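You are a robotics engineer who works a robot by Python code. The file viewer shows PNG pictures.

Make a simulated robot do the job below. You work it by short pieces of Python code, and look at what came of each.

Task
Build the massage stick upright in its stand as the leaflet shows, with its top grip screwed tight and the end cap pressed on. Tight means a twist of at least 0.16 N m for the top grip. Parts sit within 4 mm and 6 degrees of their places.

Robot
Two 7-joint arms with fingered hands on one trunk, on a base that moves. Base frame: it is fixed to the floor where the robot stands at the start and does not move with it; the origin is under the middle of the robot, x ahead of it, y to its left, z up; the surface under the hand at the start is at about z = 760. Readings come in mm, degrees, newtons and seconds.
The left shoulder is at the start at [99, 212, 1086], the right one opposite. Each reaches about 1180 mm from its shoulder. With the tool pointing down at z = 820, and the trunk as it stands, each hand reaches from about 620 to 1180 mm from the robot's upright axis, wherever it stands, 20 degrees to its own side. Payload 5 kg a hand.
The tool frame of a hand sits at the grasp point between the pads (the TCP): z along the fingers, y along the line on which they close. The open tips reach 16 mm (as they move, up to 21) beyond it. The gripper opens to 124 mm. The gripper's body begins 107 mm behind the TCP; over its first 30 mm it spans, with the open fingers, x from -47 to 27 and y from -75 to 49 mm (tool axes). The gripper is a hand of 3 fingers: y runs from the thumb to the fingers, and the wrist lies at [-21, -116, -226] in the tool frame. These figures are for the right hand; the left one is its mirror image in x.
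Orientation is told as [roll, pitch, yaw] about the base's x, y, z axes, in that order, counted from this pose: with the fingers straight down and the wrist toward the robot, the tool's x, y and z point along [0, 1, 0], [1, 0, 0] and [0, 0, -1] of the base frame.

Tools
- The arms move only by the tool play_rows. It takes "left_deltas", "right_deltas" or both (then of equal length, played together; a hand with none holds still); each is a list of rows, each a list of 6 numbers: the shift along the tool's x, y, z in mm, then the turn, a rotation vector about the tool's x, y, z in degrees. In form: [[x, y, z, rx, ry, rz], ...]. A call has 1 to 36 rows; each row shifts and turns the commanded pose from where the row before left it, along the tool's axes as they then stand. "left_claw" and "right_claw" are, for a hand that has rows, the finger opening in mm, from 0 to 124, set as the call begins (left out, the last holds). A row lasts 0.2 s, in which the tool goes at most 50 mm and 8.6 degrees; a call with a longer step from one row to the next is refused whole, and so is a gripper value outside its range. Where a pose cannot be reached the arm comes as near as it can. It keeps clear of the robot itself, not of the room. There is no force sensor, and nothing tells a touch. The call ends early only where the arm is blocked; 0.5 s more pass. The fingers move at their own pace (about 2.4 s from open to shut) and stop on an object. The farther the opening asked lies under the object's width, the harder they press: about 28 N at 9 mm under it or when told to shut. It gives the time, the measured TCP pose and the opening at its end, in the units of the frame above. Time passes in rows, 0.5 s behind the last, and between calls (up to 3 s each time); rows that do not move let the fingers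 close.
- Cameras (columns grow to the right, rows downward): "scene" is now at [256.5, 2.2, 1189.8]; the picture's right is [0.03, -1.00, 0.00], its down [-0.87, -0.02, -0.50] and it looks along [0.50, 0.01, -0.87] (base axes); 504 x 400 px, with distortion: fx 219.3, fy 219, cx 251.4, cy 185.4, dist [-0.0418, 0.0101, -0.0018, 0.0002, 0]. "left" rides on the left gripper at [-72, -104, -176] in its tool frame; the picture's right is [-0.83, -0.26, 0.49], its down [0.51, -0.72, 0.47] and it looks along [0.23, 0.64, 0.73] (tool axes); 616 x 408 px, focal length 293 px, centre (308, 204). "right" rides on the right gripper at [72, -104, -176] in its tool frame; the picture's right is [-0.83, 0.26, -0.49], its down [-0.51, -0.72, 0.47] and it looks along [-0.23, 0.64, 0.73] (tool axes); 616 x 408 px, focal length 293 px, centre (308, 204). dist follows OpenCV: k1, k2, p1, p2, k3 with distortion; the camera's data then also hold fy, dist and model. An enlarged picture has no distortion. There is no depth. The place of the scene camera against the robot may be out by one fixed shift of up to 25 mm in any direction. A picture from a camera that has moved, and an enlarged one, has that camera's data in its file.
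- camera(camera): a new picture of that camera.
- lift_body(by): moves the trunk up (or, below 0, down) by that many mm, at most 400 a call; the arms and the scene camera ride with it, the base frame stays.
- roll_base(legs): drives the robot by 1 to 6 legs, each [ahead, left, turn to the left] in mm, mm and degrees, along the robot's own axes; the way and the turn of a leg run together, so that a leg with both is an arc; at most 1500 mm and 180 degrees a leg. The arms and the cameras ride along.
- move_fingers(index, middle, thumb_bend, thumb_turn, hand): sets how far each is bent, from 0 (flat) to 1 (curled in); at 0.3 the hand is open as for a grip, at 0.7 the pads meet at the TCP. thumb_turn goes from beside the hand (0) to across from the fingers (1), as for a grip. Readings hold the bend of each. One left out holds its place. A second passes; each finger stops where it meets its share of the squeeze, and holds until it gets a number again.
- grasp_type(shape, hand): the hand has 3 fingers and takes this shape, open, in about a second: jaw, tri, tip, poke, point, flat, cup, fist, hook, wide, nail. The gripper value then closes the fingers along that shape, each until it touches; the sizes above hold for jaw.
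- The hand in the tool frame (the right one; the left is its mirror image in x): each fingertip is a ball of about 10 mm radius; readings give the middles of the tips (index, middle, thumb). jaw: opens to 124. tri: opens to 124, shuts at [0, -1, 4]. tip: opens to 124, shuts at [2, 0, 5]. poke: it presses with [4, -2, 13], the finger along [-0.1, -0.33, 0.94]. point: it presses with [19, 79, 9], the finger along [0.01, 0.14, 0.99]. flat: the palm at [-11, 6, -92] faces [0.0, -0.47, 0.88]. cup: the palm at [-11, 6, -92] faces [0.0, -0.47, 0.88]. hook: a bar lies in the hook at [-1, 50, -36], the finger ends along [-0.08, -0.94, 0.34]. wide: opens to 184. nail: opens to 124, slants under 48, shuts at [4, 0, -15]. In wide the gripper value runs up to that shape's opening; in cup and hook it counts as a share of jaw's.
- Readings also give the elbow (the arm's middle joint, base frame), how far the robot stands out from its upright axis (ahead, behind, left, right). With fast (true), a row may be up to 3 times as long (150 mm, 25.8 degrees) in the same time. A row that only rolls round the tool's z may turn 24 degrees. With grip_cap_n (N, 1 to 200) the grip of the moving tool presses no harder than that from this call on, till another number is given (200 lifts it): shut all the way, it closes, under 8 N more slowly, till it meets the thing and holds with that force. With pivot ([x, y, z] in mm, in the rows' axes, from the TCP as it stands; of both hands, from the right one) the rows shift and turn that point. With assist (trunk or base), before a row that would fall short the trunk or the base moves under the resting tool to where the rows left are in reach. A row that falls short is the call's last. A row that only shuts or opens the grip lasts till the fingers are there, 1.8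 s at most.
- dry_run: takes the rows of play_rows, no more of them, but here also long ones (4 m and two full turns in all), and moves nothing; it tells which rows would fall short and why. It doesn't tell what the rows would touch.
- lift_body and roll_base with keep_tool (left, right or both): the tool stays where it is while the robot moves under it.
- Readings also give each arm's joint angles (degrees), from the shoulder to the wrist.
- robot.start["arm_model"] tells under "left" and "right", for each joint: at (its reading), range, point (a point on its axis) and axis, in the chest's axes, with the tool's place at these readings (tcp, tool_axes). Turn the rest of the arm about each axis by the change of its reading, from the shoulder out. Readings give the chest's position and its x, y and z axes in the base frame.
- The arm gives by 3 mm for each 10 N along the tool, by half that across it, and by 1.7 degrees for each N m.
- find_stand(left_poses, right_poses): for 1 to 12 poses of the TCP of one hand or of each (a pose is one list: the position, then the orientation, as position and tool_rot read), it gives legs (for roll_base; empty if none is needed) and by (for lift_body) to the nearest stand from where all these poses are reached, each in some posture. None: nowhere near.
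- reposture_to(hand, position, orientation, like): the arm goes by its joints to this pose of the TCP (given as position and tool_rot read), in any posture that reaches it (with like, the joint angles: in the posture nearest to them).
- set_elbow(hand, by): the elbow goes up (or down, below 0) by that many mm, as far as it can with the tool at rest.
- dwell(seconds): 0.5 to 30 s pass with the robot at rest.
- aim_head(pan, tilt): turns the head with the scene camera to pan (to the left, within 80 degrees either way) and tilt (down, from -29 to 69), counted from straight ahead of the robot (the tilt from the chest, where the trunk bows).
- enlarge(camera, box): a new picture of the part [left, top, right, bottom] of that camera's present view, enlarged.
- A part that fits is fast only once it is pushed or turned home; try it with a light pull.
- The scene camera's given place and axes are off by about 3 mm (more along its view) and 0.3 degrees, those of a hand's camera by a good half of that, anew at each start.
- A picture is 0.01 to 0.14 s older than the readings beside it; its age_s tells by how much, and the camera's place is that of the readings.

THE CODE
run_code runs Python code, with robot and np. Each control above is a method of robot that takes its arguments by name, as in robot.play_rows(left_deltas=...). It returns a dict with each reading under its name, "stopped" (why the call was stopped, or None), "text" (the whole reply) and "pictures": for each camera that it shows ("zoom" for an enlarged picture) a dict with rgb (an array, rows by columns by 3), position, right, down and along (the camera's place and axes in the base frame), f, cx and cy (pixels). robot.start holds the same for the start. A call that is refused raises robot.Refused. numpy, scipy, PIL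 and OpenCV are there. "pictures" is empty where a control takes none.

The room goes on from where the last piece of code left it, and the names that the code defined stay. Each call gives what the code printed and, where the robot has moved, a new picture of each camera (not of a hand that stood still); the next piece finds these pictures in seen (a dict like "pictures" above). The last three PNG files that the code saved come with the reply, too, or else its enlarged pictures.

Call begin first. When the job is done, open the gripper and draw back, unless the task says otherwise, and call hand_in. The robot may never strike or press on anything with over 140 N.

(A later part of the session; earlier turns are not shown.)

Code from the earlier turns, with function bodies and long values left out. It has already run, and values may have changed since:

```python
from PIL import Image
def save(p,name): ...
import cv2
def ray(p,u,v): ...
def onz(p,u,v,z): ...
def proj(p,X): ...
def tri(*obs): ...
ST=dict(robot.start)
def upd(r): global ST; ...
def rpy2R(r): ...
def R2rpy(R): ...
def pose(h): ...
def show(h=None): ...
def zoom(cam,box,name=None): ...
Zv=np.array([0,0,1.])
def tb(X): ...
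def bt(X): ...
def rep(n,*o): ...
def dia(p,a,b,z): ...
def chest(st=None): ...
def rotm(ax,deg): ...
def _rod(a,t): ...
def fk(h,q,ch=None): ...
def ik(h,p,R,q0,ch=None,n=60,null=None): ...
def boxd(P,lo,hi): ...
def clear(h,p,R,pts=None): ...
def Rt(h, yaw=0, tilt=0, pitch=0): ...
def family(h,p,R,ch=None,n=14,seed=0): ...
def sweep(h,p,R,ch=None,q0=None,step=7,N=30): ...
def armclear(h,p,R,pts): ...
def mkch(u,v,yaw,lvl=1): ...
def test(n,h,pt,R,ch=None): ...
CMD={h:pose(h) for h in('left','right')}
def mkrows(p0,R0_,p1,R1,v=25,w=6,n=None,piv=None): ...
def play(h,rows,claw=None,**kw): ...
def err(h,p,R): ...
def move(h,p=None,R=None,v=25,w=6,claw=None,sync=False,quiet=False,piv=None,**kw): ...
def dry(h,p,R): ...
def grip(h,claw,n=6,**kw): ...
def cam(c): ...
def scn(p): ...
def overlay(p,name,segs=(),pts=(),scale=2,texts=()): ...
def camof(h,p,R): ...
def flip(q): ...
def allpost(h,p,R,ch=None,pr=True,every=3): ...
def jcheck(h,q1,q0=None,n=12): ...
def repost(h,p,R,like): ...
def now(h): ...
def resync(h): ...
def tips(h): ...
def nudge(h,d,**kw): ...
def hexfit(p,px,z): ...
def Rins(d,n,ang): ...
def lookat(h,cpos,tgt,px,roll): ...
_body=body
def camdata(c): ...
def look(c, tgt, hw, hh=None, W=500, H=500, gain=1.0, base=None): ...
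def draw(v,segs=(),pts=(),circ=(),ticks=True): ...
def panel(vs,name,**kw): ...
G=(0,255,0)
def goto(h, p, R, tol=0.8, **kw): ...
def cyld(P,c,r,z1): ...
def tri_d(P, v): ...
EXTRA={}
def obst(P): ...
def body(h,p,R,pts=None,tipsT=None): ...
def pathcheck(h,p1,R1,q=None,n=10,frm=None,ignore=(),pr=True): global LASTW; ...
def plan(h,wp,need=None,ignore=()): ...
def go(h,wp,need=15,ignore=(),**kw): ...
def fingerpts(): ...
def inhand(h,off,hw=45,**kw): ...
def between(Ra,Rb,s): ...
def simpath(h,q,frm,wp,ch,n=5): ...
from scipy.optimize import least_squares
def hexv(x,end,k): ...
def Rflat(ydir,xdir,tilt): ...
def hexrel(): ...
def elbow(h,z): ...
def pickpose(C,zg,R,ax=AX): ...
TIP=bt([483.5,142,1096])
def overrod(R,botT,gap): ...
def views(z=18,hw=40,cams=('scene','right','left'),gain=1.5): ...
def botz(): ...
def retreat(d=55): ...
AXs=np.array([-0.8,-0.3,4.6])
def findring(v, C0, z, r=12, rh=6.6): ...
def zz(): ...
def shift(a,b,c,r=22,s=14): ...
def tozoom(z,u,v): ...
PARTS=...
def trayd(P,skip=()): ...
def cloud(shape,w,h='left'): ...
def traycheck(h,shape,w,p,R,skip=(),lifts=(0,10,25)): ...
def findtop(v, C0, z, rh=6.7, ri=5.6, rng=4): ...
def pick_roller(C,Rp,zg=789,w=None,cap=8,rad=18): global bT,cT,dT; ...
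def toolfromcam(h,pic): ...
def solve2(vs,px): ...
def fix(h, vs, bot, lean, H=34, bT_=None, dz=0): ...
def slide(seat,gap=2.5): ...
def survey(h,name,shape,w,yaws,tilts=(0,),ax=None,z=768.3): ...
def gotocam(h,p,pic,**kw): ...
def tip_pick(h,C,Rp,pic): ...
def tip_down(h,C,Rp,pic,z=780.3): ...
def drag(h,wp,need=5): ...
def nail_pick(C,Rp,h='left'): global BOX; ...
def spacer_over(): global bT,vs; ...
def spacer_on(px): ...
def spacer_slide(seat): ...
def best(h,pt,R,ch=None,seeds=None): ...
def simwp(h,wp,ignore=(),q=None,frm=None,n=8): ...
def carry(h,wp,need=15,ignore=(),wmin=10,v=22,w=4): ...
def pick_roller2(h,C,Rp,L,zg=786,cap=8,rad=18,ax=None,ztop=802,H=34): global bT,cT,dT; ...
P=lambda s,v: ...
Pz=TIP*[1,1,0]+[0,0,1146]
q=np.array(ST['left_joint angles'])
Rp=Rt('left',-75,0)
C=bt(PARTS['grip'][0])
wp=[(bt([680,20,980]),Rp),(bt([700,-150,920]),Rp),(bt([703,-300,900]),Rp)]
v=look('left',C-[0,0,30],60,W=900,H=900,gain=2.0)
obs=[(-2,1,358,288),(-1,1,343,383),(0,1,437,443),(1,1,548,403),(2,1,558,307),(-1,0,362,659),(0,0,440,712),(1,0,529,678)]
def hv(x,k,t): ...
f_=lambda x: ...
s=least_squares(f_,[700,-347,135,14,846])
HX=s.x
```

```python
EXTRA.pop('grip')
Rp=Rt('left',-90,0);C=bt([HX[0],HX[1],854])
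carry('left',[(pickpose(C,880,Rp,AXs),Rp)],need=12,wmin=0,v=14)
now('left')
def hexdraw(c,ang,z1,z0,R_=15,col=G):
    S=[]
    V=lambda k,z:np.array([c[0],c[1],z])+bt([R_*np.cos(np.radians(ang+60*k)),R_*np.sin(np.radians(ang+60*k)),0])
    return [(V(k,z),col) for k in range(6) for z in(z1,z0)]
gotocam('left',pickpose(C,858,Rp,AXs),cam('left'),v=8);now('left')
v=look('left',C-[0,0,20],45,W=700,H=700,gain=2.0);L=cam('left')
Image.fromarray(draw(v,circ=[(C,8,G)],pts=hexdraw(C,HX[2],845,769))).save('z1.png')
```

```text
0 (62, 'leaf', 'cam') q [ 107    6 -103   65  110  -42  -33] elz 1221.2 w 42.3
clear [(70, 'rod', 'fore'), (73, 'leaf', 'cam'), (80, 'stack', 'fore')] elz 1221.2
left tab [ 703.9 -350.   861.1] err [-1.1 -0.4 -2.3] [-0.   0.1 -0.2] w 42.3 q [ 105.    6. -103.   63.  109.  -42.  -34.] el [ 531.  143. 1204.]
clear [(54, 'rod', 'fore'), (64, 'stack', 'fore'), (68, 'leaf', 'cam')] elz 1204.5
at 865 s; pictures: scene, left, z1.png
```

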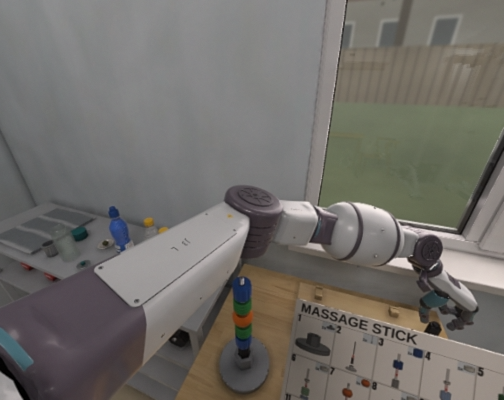

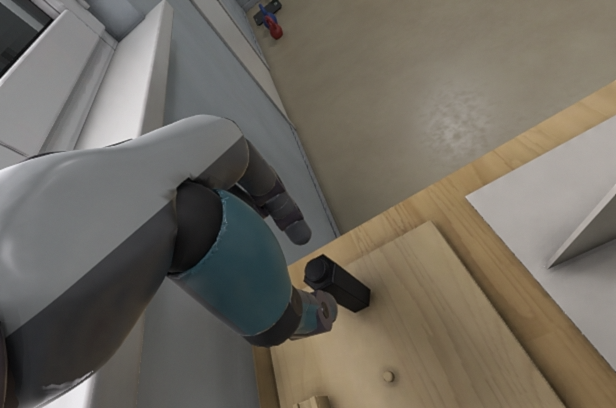

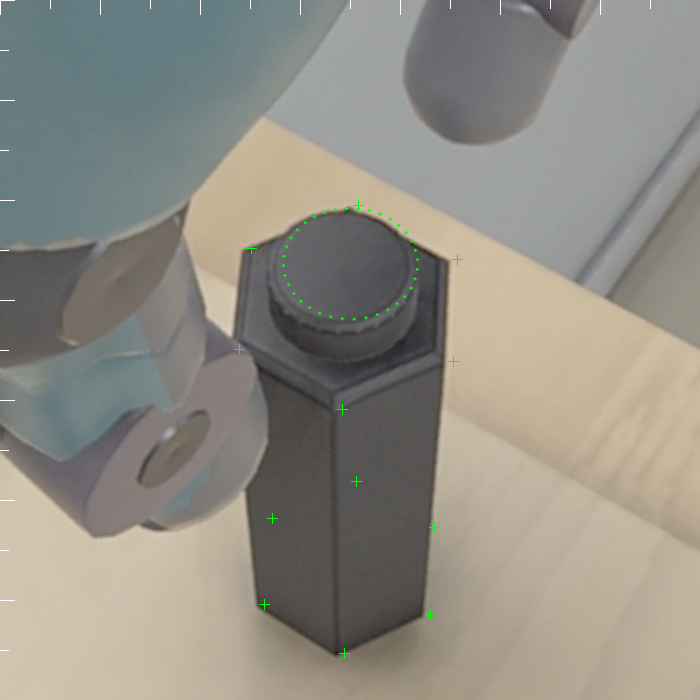

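```python
C=onz(v,342,265,854);p_,R_=toolfromcam('left',L);relC=R_.T@(C-p_)
elbow('left',1255);now('left')
v=look('left',C-[0,0,20],45,W=700,H=700,gain=2.0);L=cam('left')
Image.fromarray(draw(v,circ=[(C,8,G)],pts=hexdraw(C,HX[2],845,769))).save('z1.png')
```

```text
elbow [ 530.7  124.1 1257.3] [ 112.    3. -116.   63.  127.  -34.  -41.]
clear [(68, 'leaf', 'cam'), (79, 'sill', 'knuckle'), (83, 'wall', 'wrist')] elz 1257.3
at 867 s; pictures: scene, z1.png
```

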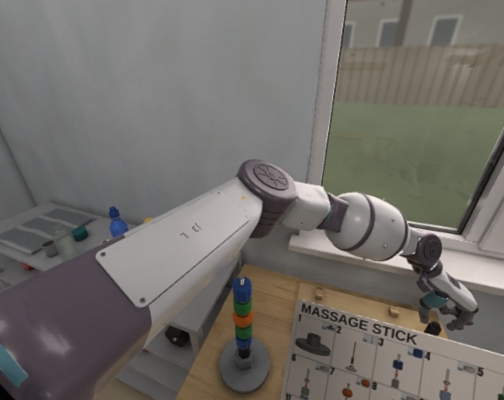

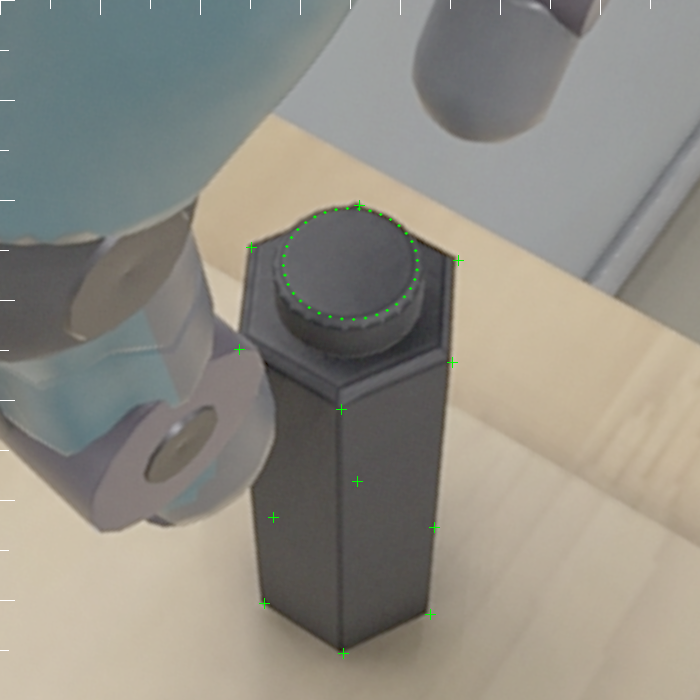

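```python
C=onz(v,349,262,854)
axs_=np.array([-1.2,0.8,4.5])
gotocam('left',pickpose(C,832,Rp,axs_),L,v=7);now('left')
v=look('left',C-[0,0,20],45,W=700,H=700,gain=2.0);L=cam('left');p_,R_=toolfromcam('left',L)
T=[p_+R_@np.array(t) for t in ST['left_fingertips']]
print(R_.T@(C-p_),ST['left_fingertips'])
Image.fromarray(draw(v,circ=[(C,8,G)]+[(T[i],10,(255,0,0),v['along']) for i in(0,2)],pts=hexdraw(C,HX[2],845,769))).save('z1.png')
```

```text
left tab [ 704.2 -346.9  838.7] err [0.4 1.5 1.9] [0. 0. 0.] w 42.3 q [ 110.    3. -117.   62.  127.  -33.  -42.] el [ 529.  122. 1244.]
clear [(63, 'table', 'tip'), (65, 'leaf', 'cam'), (74, 'sill', 'knuckle')] elz 1243.6
[  0.1   0.3 -15.7] [[-1.3, 30.9, 4.5], [13.5, -4.1, -56.4], [0.0, -32.1, 4.1]]
at 868 s; pictures: scene, left, z1.png
```

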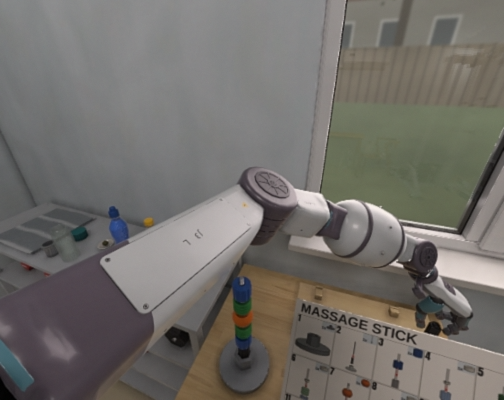

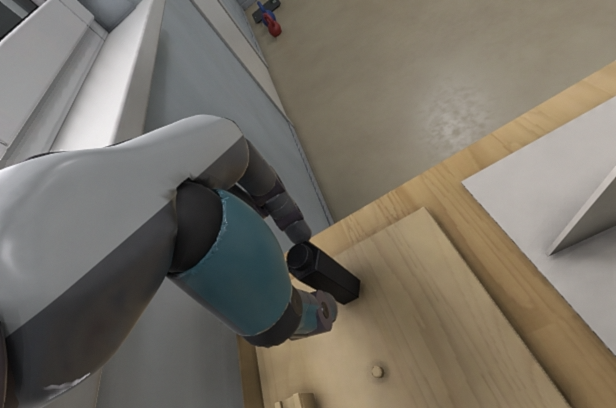

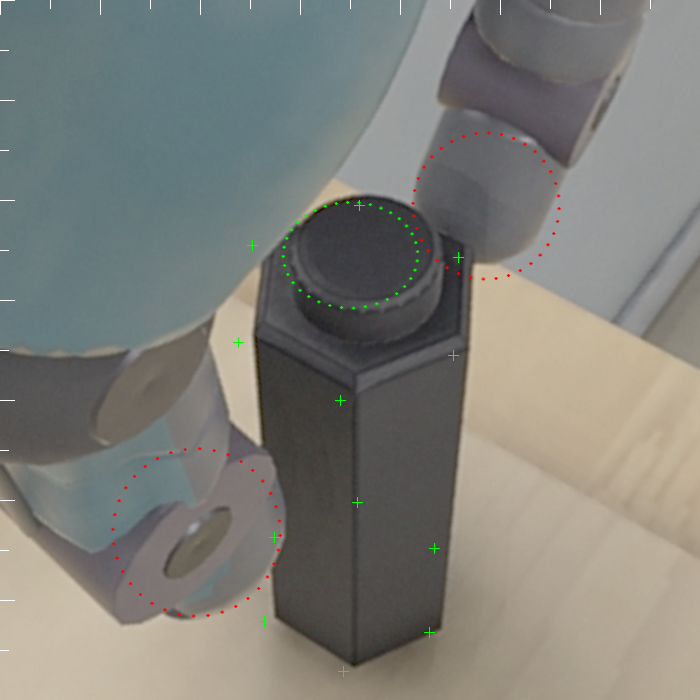

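```python
C=onz(v,366,247,854);rel=R_.T@(C-p_);print(rel)
d=rel-np.array([-1.0,1.3,rel[2]])
if np.linalg.norm(d)>0.8: move('left',CMD['left'][0]+R_@d,v=3,quiet=True)
grip('left',0,n=4,grip_cap_n=12);grip('left',None,n=2)
BOX=[255,205,385,325]
z0,g0=zz()
nudge('left',[0,0,15],v=5,quiet=True);z1,g1=zz()
upd(robot.dwell(seconds=6));z2,g2_=zz();print(ST['left_width'],ST['left_fingertips'])
G_=lambda z:(255*(np.asarray(z['rgb'])/255.)**(1/1.8)).astype('uint8')
Image.fromarray(np.hstack([G_(z)[:,80:540] for z in(z0,z1,z2)])).save('z1.png')
```

```text
[ -0.9   2.2 -15.7]
left width 21.5 [0.63, 1.0, 0.62, 1.0] [[-2.3, 19.0, 5.8], [13.2, -3.5, -70.6], [0.1, -22.4, 2.5]]
left width 21.5 [0.63, 1.0, 0.62, 1.0] [[-2.3, 19.0, 5.8], [13.0, -3.2, -69.9], [0.1, -22.4, 2.5]]
21.6 [[-2.3, 19.0, 5.8], [13.5, -1.8, -70.4], [-1.3, -22.1, 3.5]]
at 878 s; pictures: scene, left, z1.png
```

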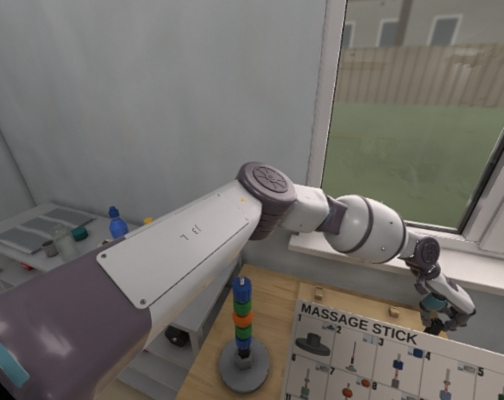

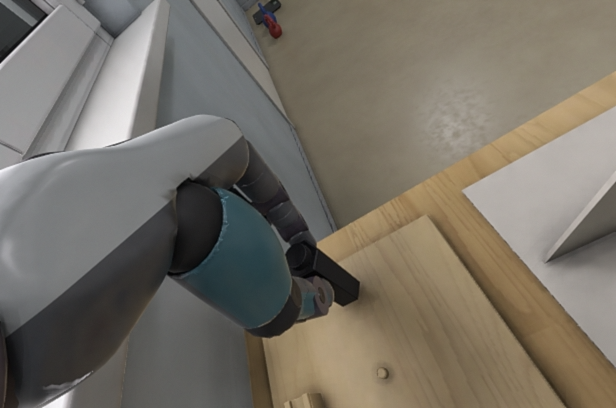

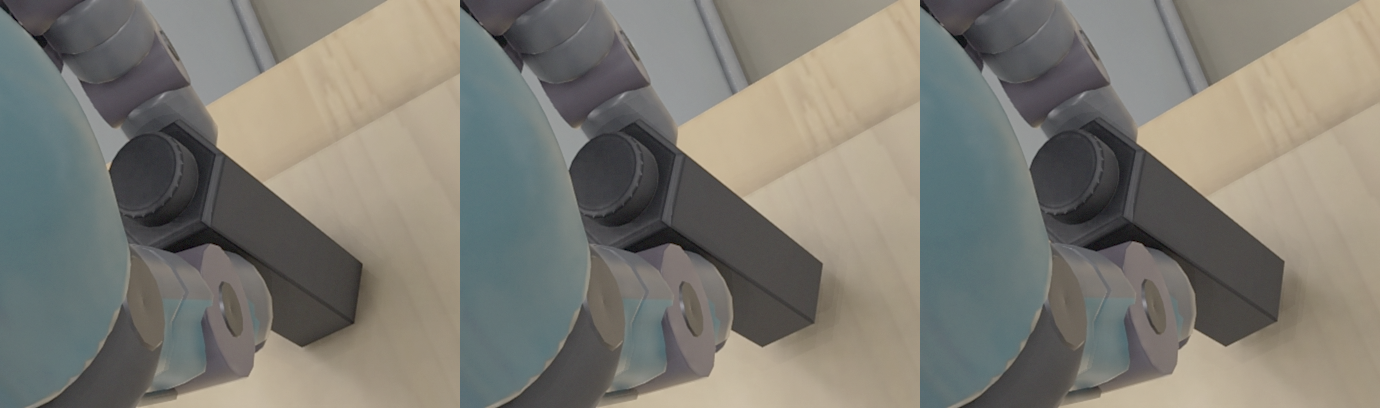

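```python
PARTS.pop('grip');bT=np.array([-1.2,-1.0,70.])
Rr_=Rt('left',-58,0)
wp=[(bt([703,-340,895]),Rp),(bt([700,-150,930]),Rt('left',-85,0)),(bt([680,20,1010]),Rt('left',-75,0)),(bt([615,130,1190]),Rt('left',-65,0)),(overrod(Rr_,bT,16),Rr_)]
print(simwp('left',wp))
carry('left',wp,need=12,wmin=18,v=20)
vs=views(40,65,gain=1.8);panel(vs,'z1.png',segs=[(TIP-[0,0,50],TIP+[0,0,120],G)])
```

```text
(True, 28, (66, 'leaf', 'cam'), [[115, 5, -116, 67, 127, -35, -39, 1285], [124, 26, -122, 89, 124, -30, -35, 1348], [138, 45, -130, 105, 121, -30, -28, 1415], [164, 61, -135, 117, 120, -46, -16, 1466], [169, 75, -131, 137, 103, -54, 10, 1393]])
0 (66, 'leaf', 'cam') q [ 115    5 -116   67  127  -35  -39] elz 1286.6 w 21.0
1 (80, 'leaf', 'cam') q [ 124   26 -122   90  124  -29  -35] elz 1351.7 w 21.0
2 (97, 'sill', 'fing') q [ 135   47 -124  105  116  -34  -25] elz 1390.2 w 20.3
3 (115, 'rod', 'cam') q [ 150   66 -116  117  112  -54  -11] elz 1401.5 w 20.0
4 (70, 'rod', 'tip') q [ 146   78 -107  137  100  -59   10] elz 1349.5 w 20.5
at 889 s; pictures: scene, left, z1.png
```

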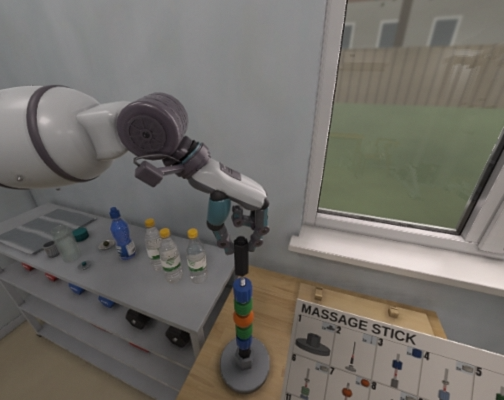

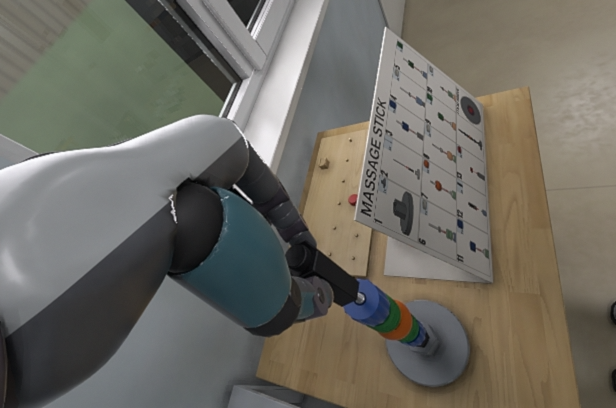

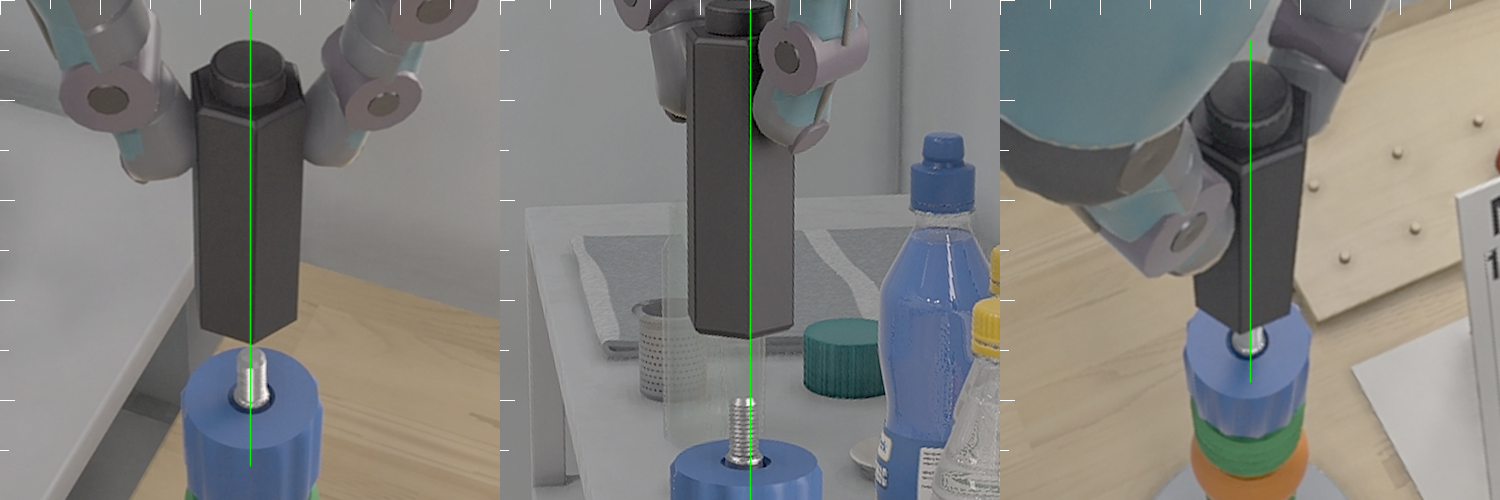

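```python
fix('left',vs[:2],[-3.5,-2],[-1,-1],H=78,dz=-12)
vs=views(5,28,gain=1.8,cams=('scene','right'));panel(vs,'z1.png',segs=[(TIP-[0,0,50],TIP+[0,0,120],G)])
```

```text
shift [ 0.4 -0.8  0. ] turn 0.2
at 890 s; pictures: scene, left, z1.png
```

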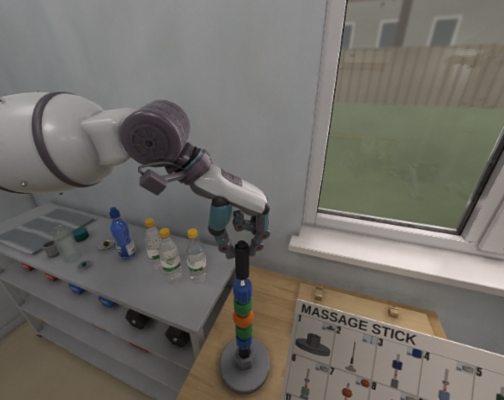

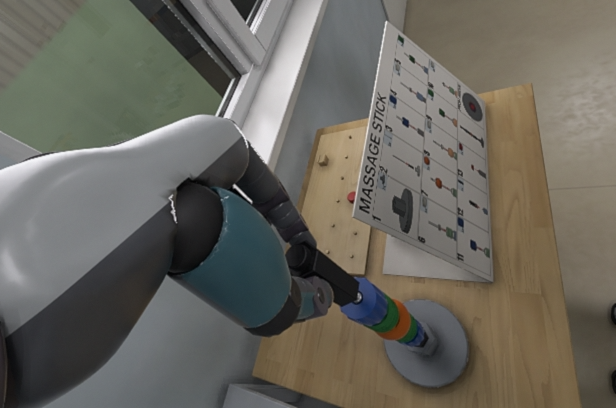

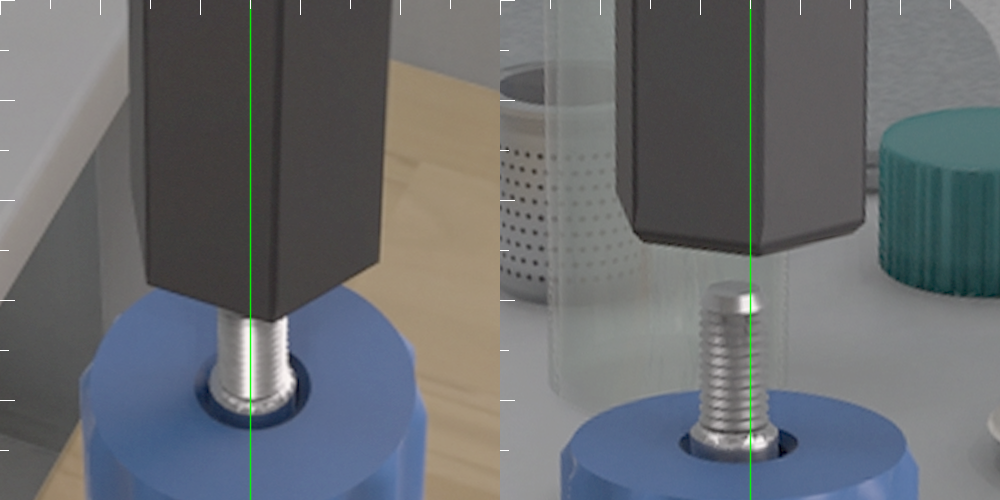

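```python
fix('left',vs[:2],[2,7],[0,0],H=78,dz=-5)
ims=[]
for dz in(0,-4,-3,-3):
    if dz: nudge('left',[0,0,dz],v=2,quiet=True)
    v=look('right',TIP+[0,0,0],25,W=350,H=400,gain=1.8);ims.append(draw(v));print(botz(),tb(pose('left')[0]),ST['left_fingertips'])
Image.fromarray(np.hstack(ims)).save('z1.png')
```

```text
shift [-0.8 -0.1  0. ] turn 0.0
1095.0 [ 485.3  141.4 1165.7] [[-2.3, 19.7, 5.1], [13.5, -1.8, -70.4], [0.3, -22.1, 3.3]]
1091.0 [ 484.3  141.9 1161. ] [[-2.3, 19.7, 5.1], [13.5, -1.8, -70.4], [0.3, -22.1, 3.3]]
1088.0 [ 485.4  141.7 1158.3] [[-2.3, 19.7, 5.1], [13.5, -1.8, -70.4], [-0.5, -22.3, 4.2]]
1085.0 [ 485.9  141.1 1155.2] [[-2.3, 19.7, 5.1], [13.5, -1.8, -70.4], [-0.5, -22.3, 4.2]]
at 893 s; pictures: scene, left, z1.png
```

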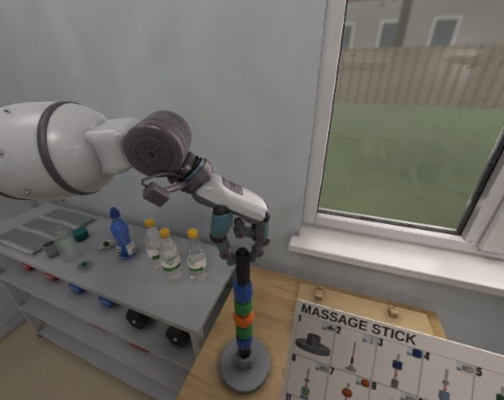

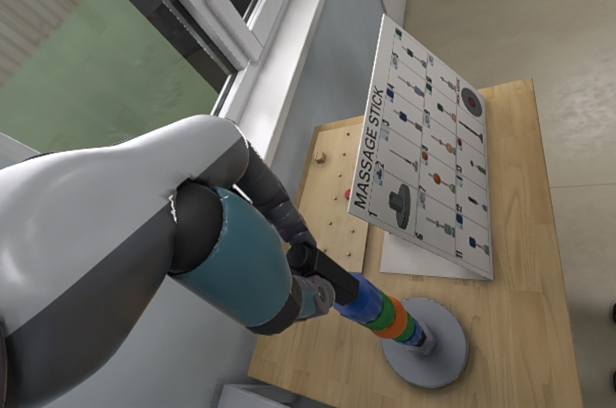

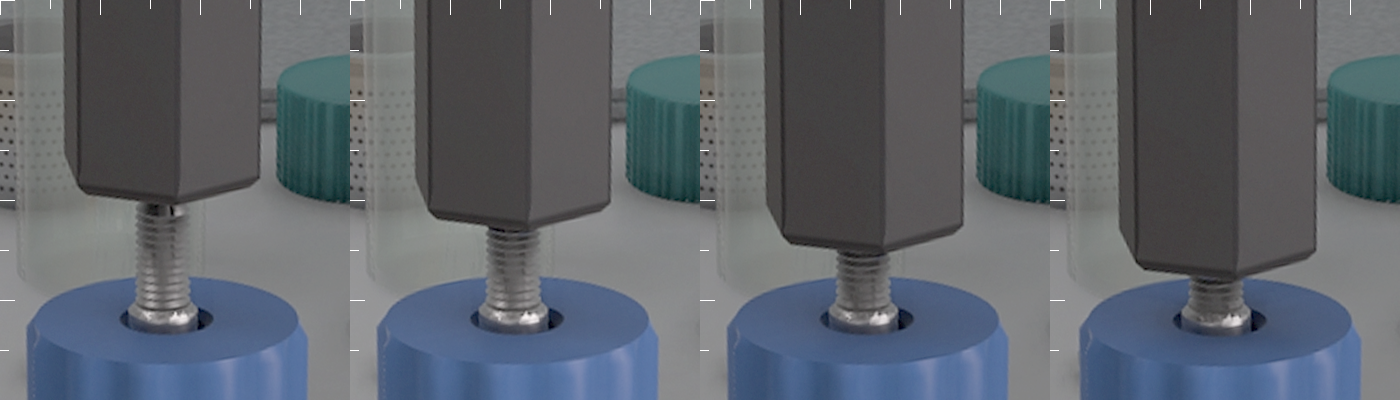

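```python
ims=[]
for dz in(-2,-2,-2,-1.5):
    nudge('left',[0,0,dz],v=2,quiet=True)
    v=look('right',TIP+[0,0,-8],25,W=350,H=400,gain=1.8);ims.append(draw(v));print(botz(),tb(pose('left')[0]),ST['left_fingertips'])
Image.fromarray(np.hstack(ims)).save('z1.png')
```

```text
1083.0 [ 485.1  142.5 1152.8] [[-2.3, 19.7, 5.1], [13.5, -1.8, -70.4], [-0.5, -22.3, 4.2]]
1081.0 [ 485.1  142.6 1150.9] [[-2.3, 19.7, 5.1], [13.5, -1.8, -70.4], [-0.5, -22.3, 4.2]]
1079.0 [ 485.2  142.5 1150.8] [[-2.3, 19.7, 5.1], [13.5, -1.8, -70.4], [-0.5, -22.3, 4.2]]
1077.5 [ 484.9  142.3 1150.4] [[-2.3, 19.7, 5.1], [13.5, -1.8, -70.4], [-0.5, -22.3, 4.2]]
at 895 s; pictures: scene, left, z1.png
```

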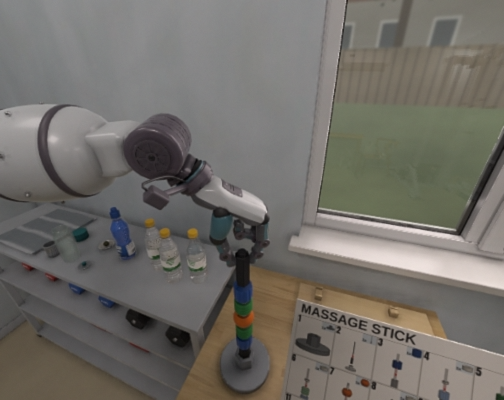

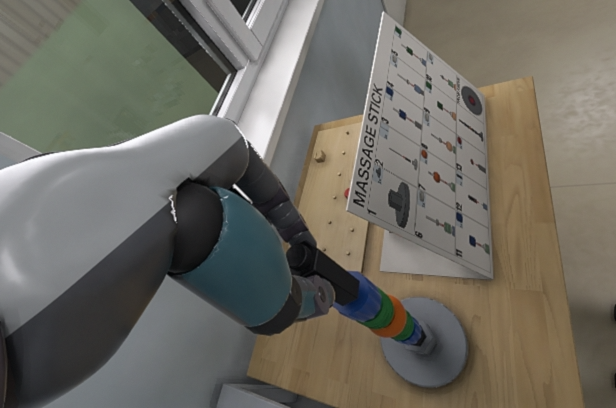

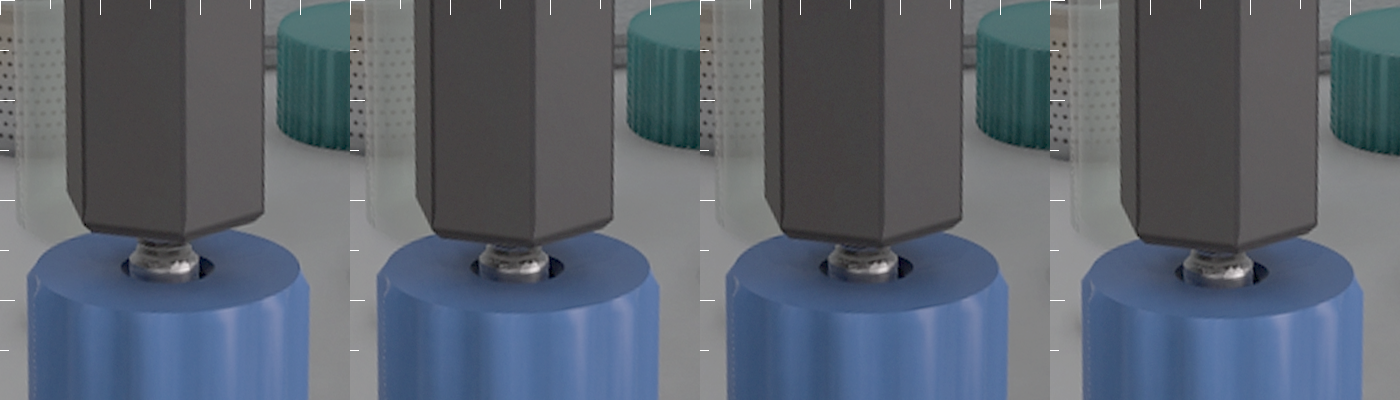

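```python
nudge('left',[0,0,2.0],v=2,quiet=True)
PIV=np.array([-1.2,-1.3,4.5])
def turn(deg,dz=0,w=6):
    p,R=CMD['left'];c=p+R@PIV;Rn=rotm(Zv,deg)@R
    move('left',c-Rn@PIV+[0,0,dz],Rn,w=w,piv=PIV,quiet=True)
def yawof(h='left',R=None):
    R=pose(h)[1] if R is None else R
    y=tb(R[:,1]);return np.degrees(np.arctan2(y[1],y[0]))
SB=bt([483,142,800])
s0=look('scene',SB,90,W=400,H=400,gain=1.5)
ims=[draw(look('right',TIP+[0,0,-8],25,W=350,H=400,gain=1.8))]
for k in range(3):
    turn(-40,-0.2)
    ims.append(draw(look('right',TIP+[0,0,-8],25,W=350,H=400,gain=1.8)));p,R=pose('left');print(round(yawof()),tb(p+R@PIV),ST['left_width'],ST['left_fingertips'],np.round(ST['left_joint angles']))
Image.fromarray(np.hstack(ims)).save('z1.png')
s1=look('scene',SB,90,W=400,H=400,gain=1.5);s2=look('scene',TIP+[0,0,30],70,W=400,H=400,gain=1.8)
Image.fromarray(np.hstack([draw(s0),draw(s1),draw(s2)])).save('z2.png')
```

```text
-98 [ 484.2  142.5 1145.6] 20.6 [[-2.3, 19.7, 5.1], [13.5, -1.8, -70.4], [-0.5, -22.3, 4.2]] [ 137.   73. -106.  127.  124.  -63.  -42.]
-138 [ 482.4  141.9 1146.4] 20.7 [[-2.3, 19.7, 5.1], [13.5, -1.8, -70.4], [-0.5, -22.3, 4.2]] [ 132.   63. -102.  118.  136.  -82.  -78.]
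-178 [ 484.3  142.2 1146.1] 19.8 [[-2.3, 19.7, 5.1], [13.5, -1.8, -70.4], [-0.2, -21.5, 3.3]] [ 130.   54. -100.  115.  136. -101. -106.]
at 901 s; pictures: scene, left, z1.png, z2.png
```

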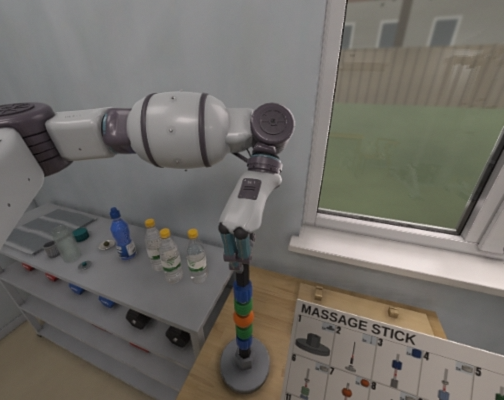

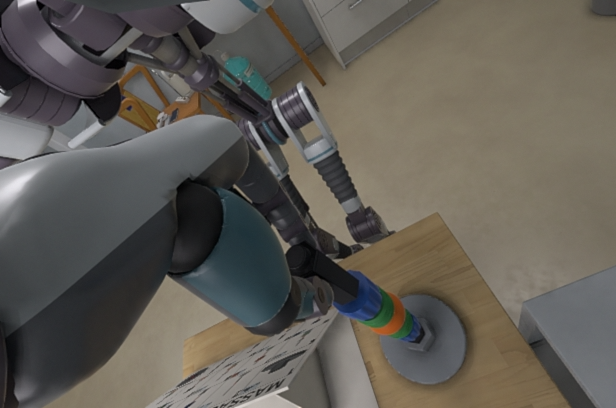

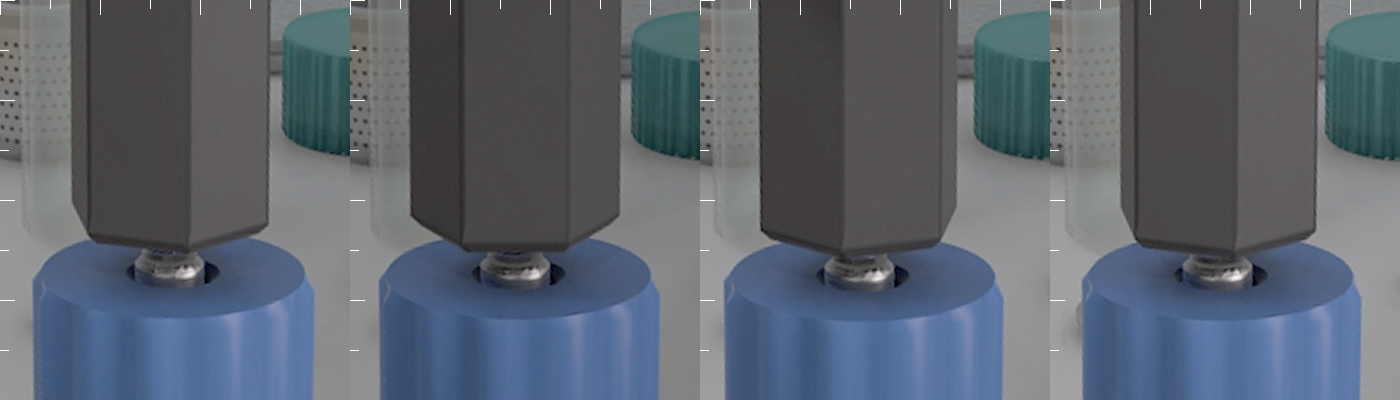

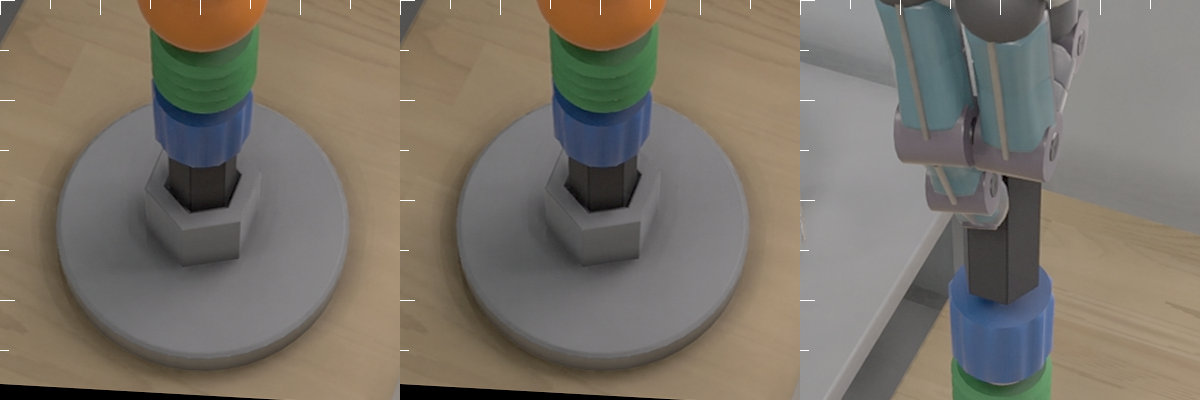

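```python
def gray(v): return cv2.GaussianBlur(cv2.cvtColor(v['rgb'],cv2.COLOR_RGB2GRAY).astype('float32'),(0,0),1.2)
def standview(): return look('scene',bt([483,142,805]),45,W=500,H=500,gain=1.5)
SREF=standview();GREF=gray(SREF)
def gapview(): return draw(look('right',TIP+[0,0,-10],25,W=350,H=300,gain=1.8))
def regrasp(back=120,cap=12,unload=2.5,dz=0):
    nudge('left',[0,0,unload],v=3,quiet=True)
    play('left',[[0]*6]*3,42)
    turn(back,dz,w=8)
    play('left',[[0]*6]*4,0,grip_cap_n=cap);play('left',[[0]*6]*1)
    nudge('left',[0,0,-unload],v=3,quiet=True)
    print('regrasp w',ST['left_width'],ST['left_fingertips'][0],ST['left_fingertips'][2])
g0=gapview()
nudge('left',[0,0,2.5],v=3,quiet=True)
grip('left',42,n=3)
g1=gapview()
turn(120,0,w=8)
v=look('left',TIP+[0,0,55],40,W=500,H=500,gain=2.0);s=look('scene',TIP+[0,0,45],45,W=500,H=500,gain=1.8)
Image.fromarray(np.hstack([draw(v),draw(s),draw(SREF)])).save('z1.png');Image.fromarray(np.hstack([g0,g1,gapview()])).save('z2.png')
print(yawof(),yawof(R=CMD['left'][1]))
```

```text
left width 42.4 [0.56, 0.93, 0.57, 1.0] [[-1.1, 31.1, 4.4], [13.3, -5.3, -57.3], [-0.2, -32.3, 4.7]]
-57.99999999999999 -58.000136771610336
at 907 s; pictures: scene, left, z1.png, z2.png
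```

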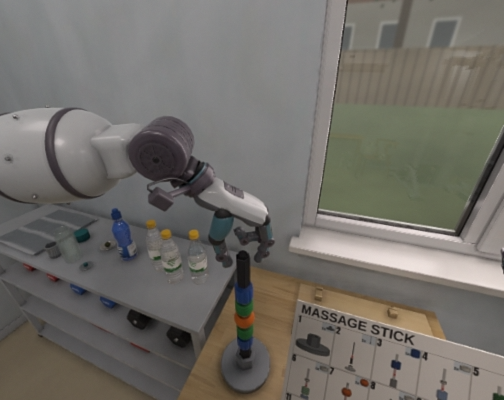

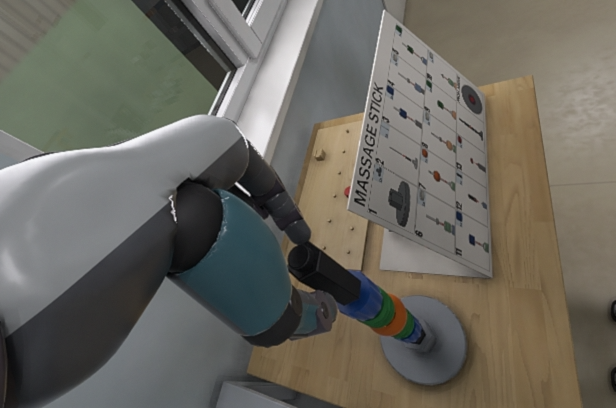

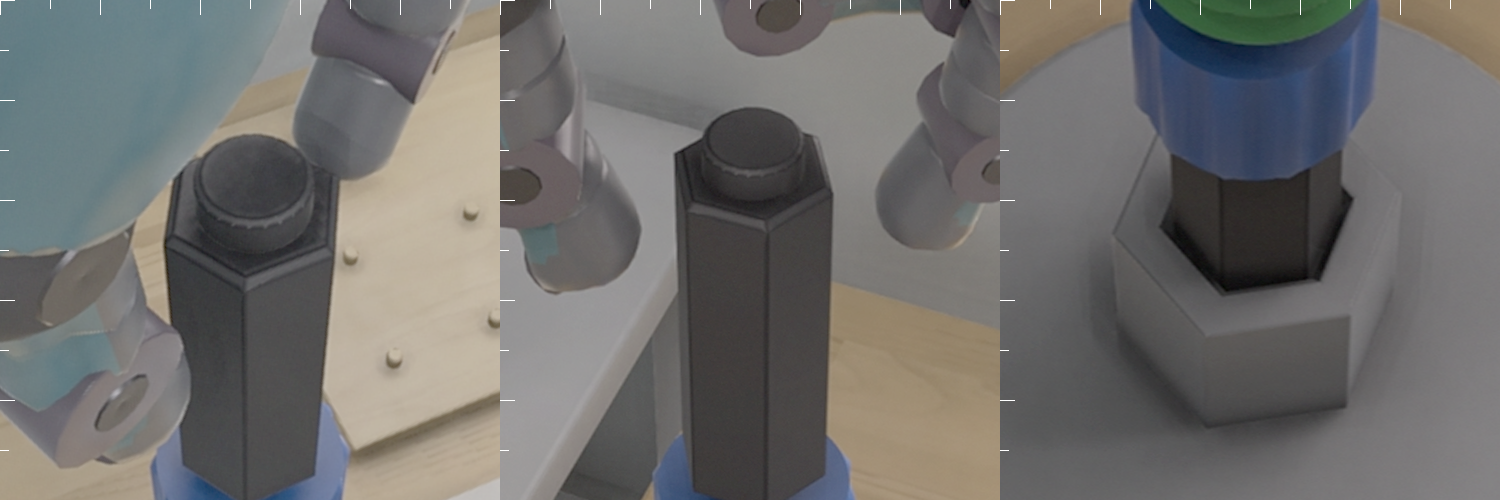

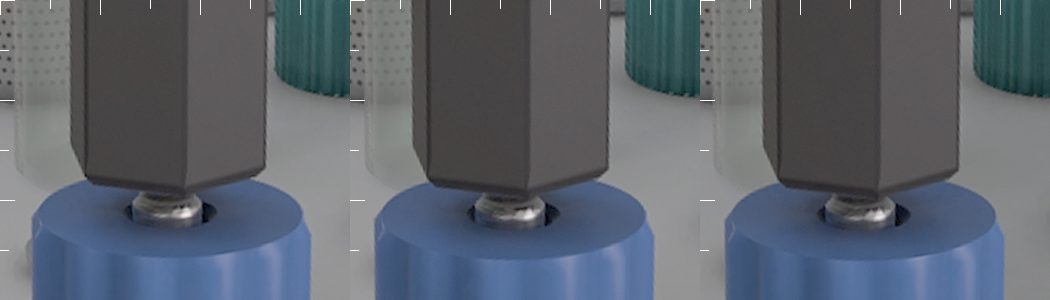

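```python
def standshift():
    g=gray(standview());return np.array([shift(GREF,g,c,r=26,s=20) for c in((206,340),(347,322))])
def stroke(n=4,step=-30,dz=-0.15,lim=7):
    for k in range(n):
        turn(step,dz)
        s=standshift()
        if np.abs(s).max()>lim: print('STAND MOVED',s,k);return False
    print('stroke ok',s.round(1).tolist(),'w',ST['left_width'],'z',pose('left')[0][2],CMD['left'][0][2]);return True
play('left',[[0]*6]*4,0,grip_cap_n=12);play('left',[[0]*6]*1);nudge('left',[0,0,-2.0],v=3,quiet=True)
ims=[gapview()]
for i in range(3):
    ok=stroke();ims.append(gapview())
    if not ok or i==2:break
    regrasp(unload=2.0)
Image.fromarray(np.hstack(ims)).save('z1.png')
```

```text
stroke ok [[1.0, -0.1], [0.9, -0.9]] w 18.8 z 1150.3 1148.7942970247602
regrasp w 17.1 [-2.2, 17.3, 6.2] [-0.8, -22.6, 4.2]
stroke ok [[0.4, 0.2], [0.3, -0.1]] w 18.2 z 1151.6 1148.1942970247599
regrasp w 22.5 [-2.4, 16.3, 5.2] [0.0, -25.2, 3.3]
stroke ok [[1.1, -0.4], [1.1, -0.5]] w 19.3 z 1150.6 1147.5942970247595
at 950 s; pictures: scene, left, z1.png
```

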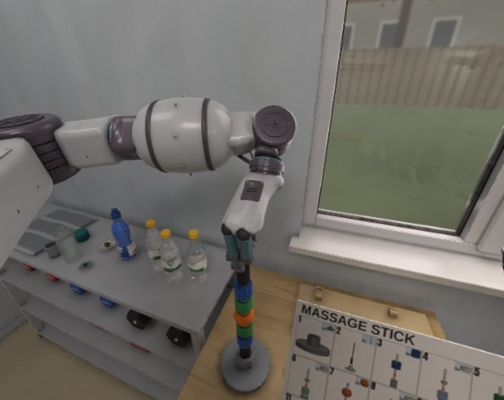

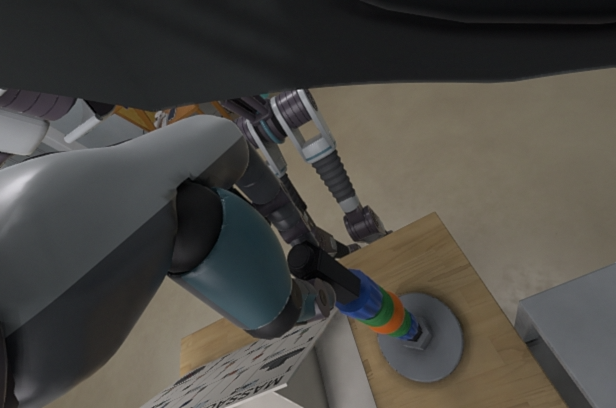

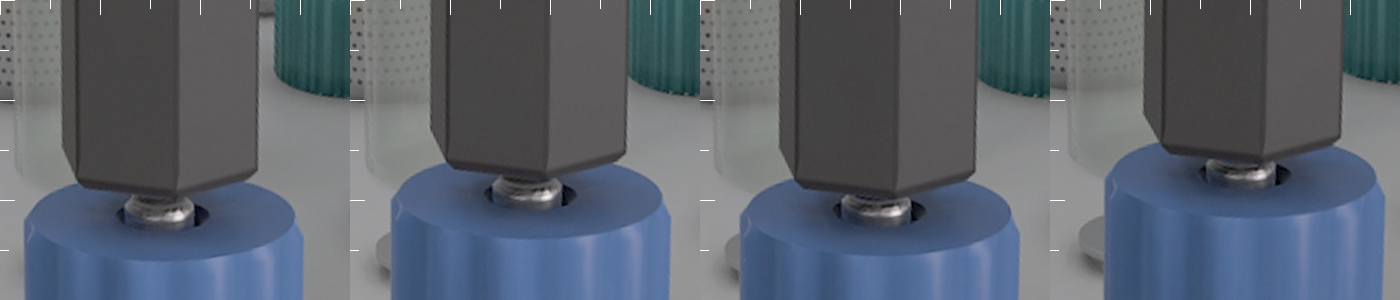

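```python
show();now('left')
```

```text
left [458.4, 211.9, 1150.6] [-0.4, 0.4, -169.4] w 19.3 q [124.9, 53.9, -95.2, 114.9, 134.3, -102.6, -104.1] el [327.4, 575.9, 1357.5]
right [568.8, -218.9, 1200.7] [19.3, -36.4, 61.2] w 20.5 q [85.9, 76.1, -59.4, 112.0, -30.6, 47.6, 129.9] el [162.0, -670.0, 1244.8]
t 950.1 stopped None base [-30.5, 2.0, 0.0] chest [6.4, 0.2, 1299.9] [0.9267, 0.0, -0.3757]
clear [(38, 'rod', 'tip'), (55, 'stack', 'tip'), (149, 'leaf', 'tip')] elz 1357.5
at 950 s; pictures: none, as the robot has not moved
```

```python
def camfore(h,p,R,pts):
    B=_body(h,p,R,pts);c=B[0];return round(min(np.linalg.norm(c[0]-b[0])-b[1] for b in B if b[2]=='fore'))
q=np.array(ST['left_joint angles']);c=CMD['left'][0]+CMD['left'][1]@PIV
for yaw in range(-178,-40,10):
    R=Rt('left',yaw,0);p=c-R@PIV;q,ep,er,pts=ik('left',p,R,q);print(yaw,q.round(),camfore('left',p,R,pts),round(pts[3][2]),round(ep,1))
```

```text
-178 [ 125.   54.  -95.  115.  135. -102. -104.] -7 1356 0.0
-168 [125.  56. -96. 115. 135. -98. -97.] -16 1355 0.0
-158 [125.  59. -96. 116. 136. -93. -91.] -21 1353 0.0
-148 [126.  61. -96. 117. 135. -88. -84.] -21 1351 0.0
-138 [127.  64. -97. 119. 134. -83. -76.] -15 1349 0.0
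-128 [128.  66. -98. 120. 133. -78. -69.] -4 1347 0.0
-118 [128.  69. -98. 122. 130. -73. -60.] 9 1345 0.0
-108 [130.  71. -99. 125. 127. -68. -51.] 23 1343 0.0
-98 [ 131.   74. -100.  127.  122.  -64.  -41.] 38 1341 0.0
-88 [ 132.   76. -101.  130.  117.  -60.  -29.] 53 1339 0.0
-78 [ 134.   77. -102.  133.  110.  -58.  -16.] 62 1338 0.0
-68 [ 135.   78. -102.  136.  102.  -57.   -3.] 71 1337 0.0
-58 [ 136.   79. -103.  138.   94.  -57.   12.] 80 1337 0.0
-48 [ 137.   79. -103.  141.   86.  -60.   26.] 89 1339 0.0
at 950 s; pictures: none, as the robot has not moved
```

```python
for yaw in(-125,-150,-168):
    R=Rt('left',yaw,0);p=c-R@PIV
    f=sweep('left',p,R,q0=ST['left_joint angles'],step=10)
    print(yaw,[(int(pts[3][2]),int(q[5]),camfore('left',p,R,pts)) for q,pts in f[::2]])
s=look('scene',bt([590,190,1340]),160,W=700,H=600,gain=1.3);Image.fromarray(s['rgb']).save('z1.png')
```

```text
-125 [(1480, -63, 19), (1430, -68, 11), (1386, -72, 5), (1347, -76, 0), (1310, -80, -4), (1271, -84, -8), (1227, -89, -11), (1176, -95, -12), (1117, -104, -9)]
-150 [(1532, -73, 23), (1475, -77, 8), (1423, -82, -4), (1374, -86, -16), (1329, -91, -26), (1283, -95, -36), (1234, -101, -44), (1180, -107, -44)]
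-168 [(1548, -80, 33), (1489, -85, 17), (1432, -90, 3), (1380, -95, -9), (1329, -100, -21), (1278, -105, -31), (1225, -111, -37)]
at 950 s; pictures: z1.png
```

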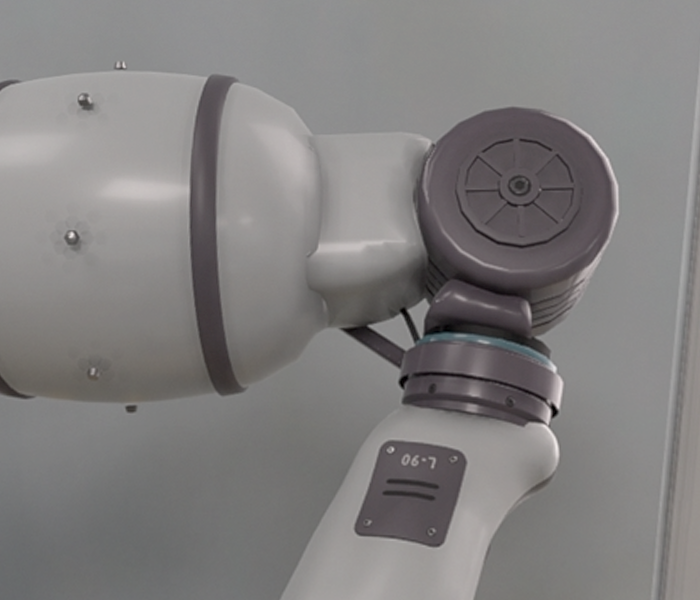

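```python
nudge('left',[0,0,2.0],v=3,quiet=True)
grip('left',46,n=3)
pc=CMD['left']
elbow('left',1480);print(tb(CMD['left'][0]-pc[0]));CMD['left']=(CMD['left'][0],CMD['left'][1])
p,R=pose('left');print(camfore('left',p,R,fk('left',ST['left_joint angles'])[2]))
goal=pc
for d in(30,30):
    turn(d,0,w=6);p,R=pose('left');print(round(yawof()),np.round(ST['left_joint angles']),ST['left_elbow'][2],camfore('left',p,R,fk('left',ST['left_joint angles'])[2]))
elbow('left',1380)
turn(60,0,w=6);p,R=pose('left');print(round(yawof()),np.round(ST['left_joint angles']),ST['left_elbow'][2],tb(p+R@PIV))
v=look('left',TIP+[0,0,55],40,W=500,H=500,gain=2.0);L=cam('left');s=look('scene',TIP+[0,0,45],45,W=500,H=500,gain=1.8);r_=look('right',TIP+[0,0,45],45,W=500,H=500,gain=1.8)
Image.fromarray(np.hstack([draw(v),draw(s),draw(r_)])).save('z1.png')
```

```text
left width 46.3 [0.54, 0.93, 0.54, 1.0] [[-0.2, 32.9, 4.6], [12.9, -4.1, -57.1], [0.5, -33.7, 2.8]]
elbow [ 386.6  499.6 1469.8] [ 148.   49. -123.  115.  142.  -92. -116.]
[3.4 0.3 2.2]
19
-148 [ 145.   58. -119.  117.  142.  -82.  -91.] 1426.5 -3
-118 [ 144.   66. -118.  122.  135.  -68.  -65.] 1403.6 13
elbow [ 317.7  602.1 1383.4] [ 140.   67. -112.  122.  134.  -70.  -63.]
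-58 [ 146.   78. -114.  137.   96.  -55.   11.] 1360.1 [ 486.1  142.  1148.7]
at 961 s; pictures: scene, left, z1.png
```

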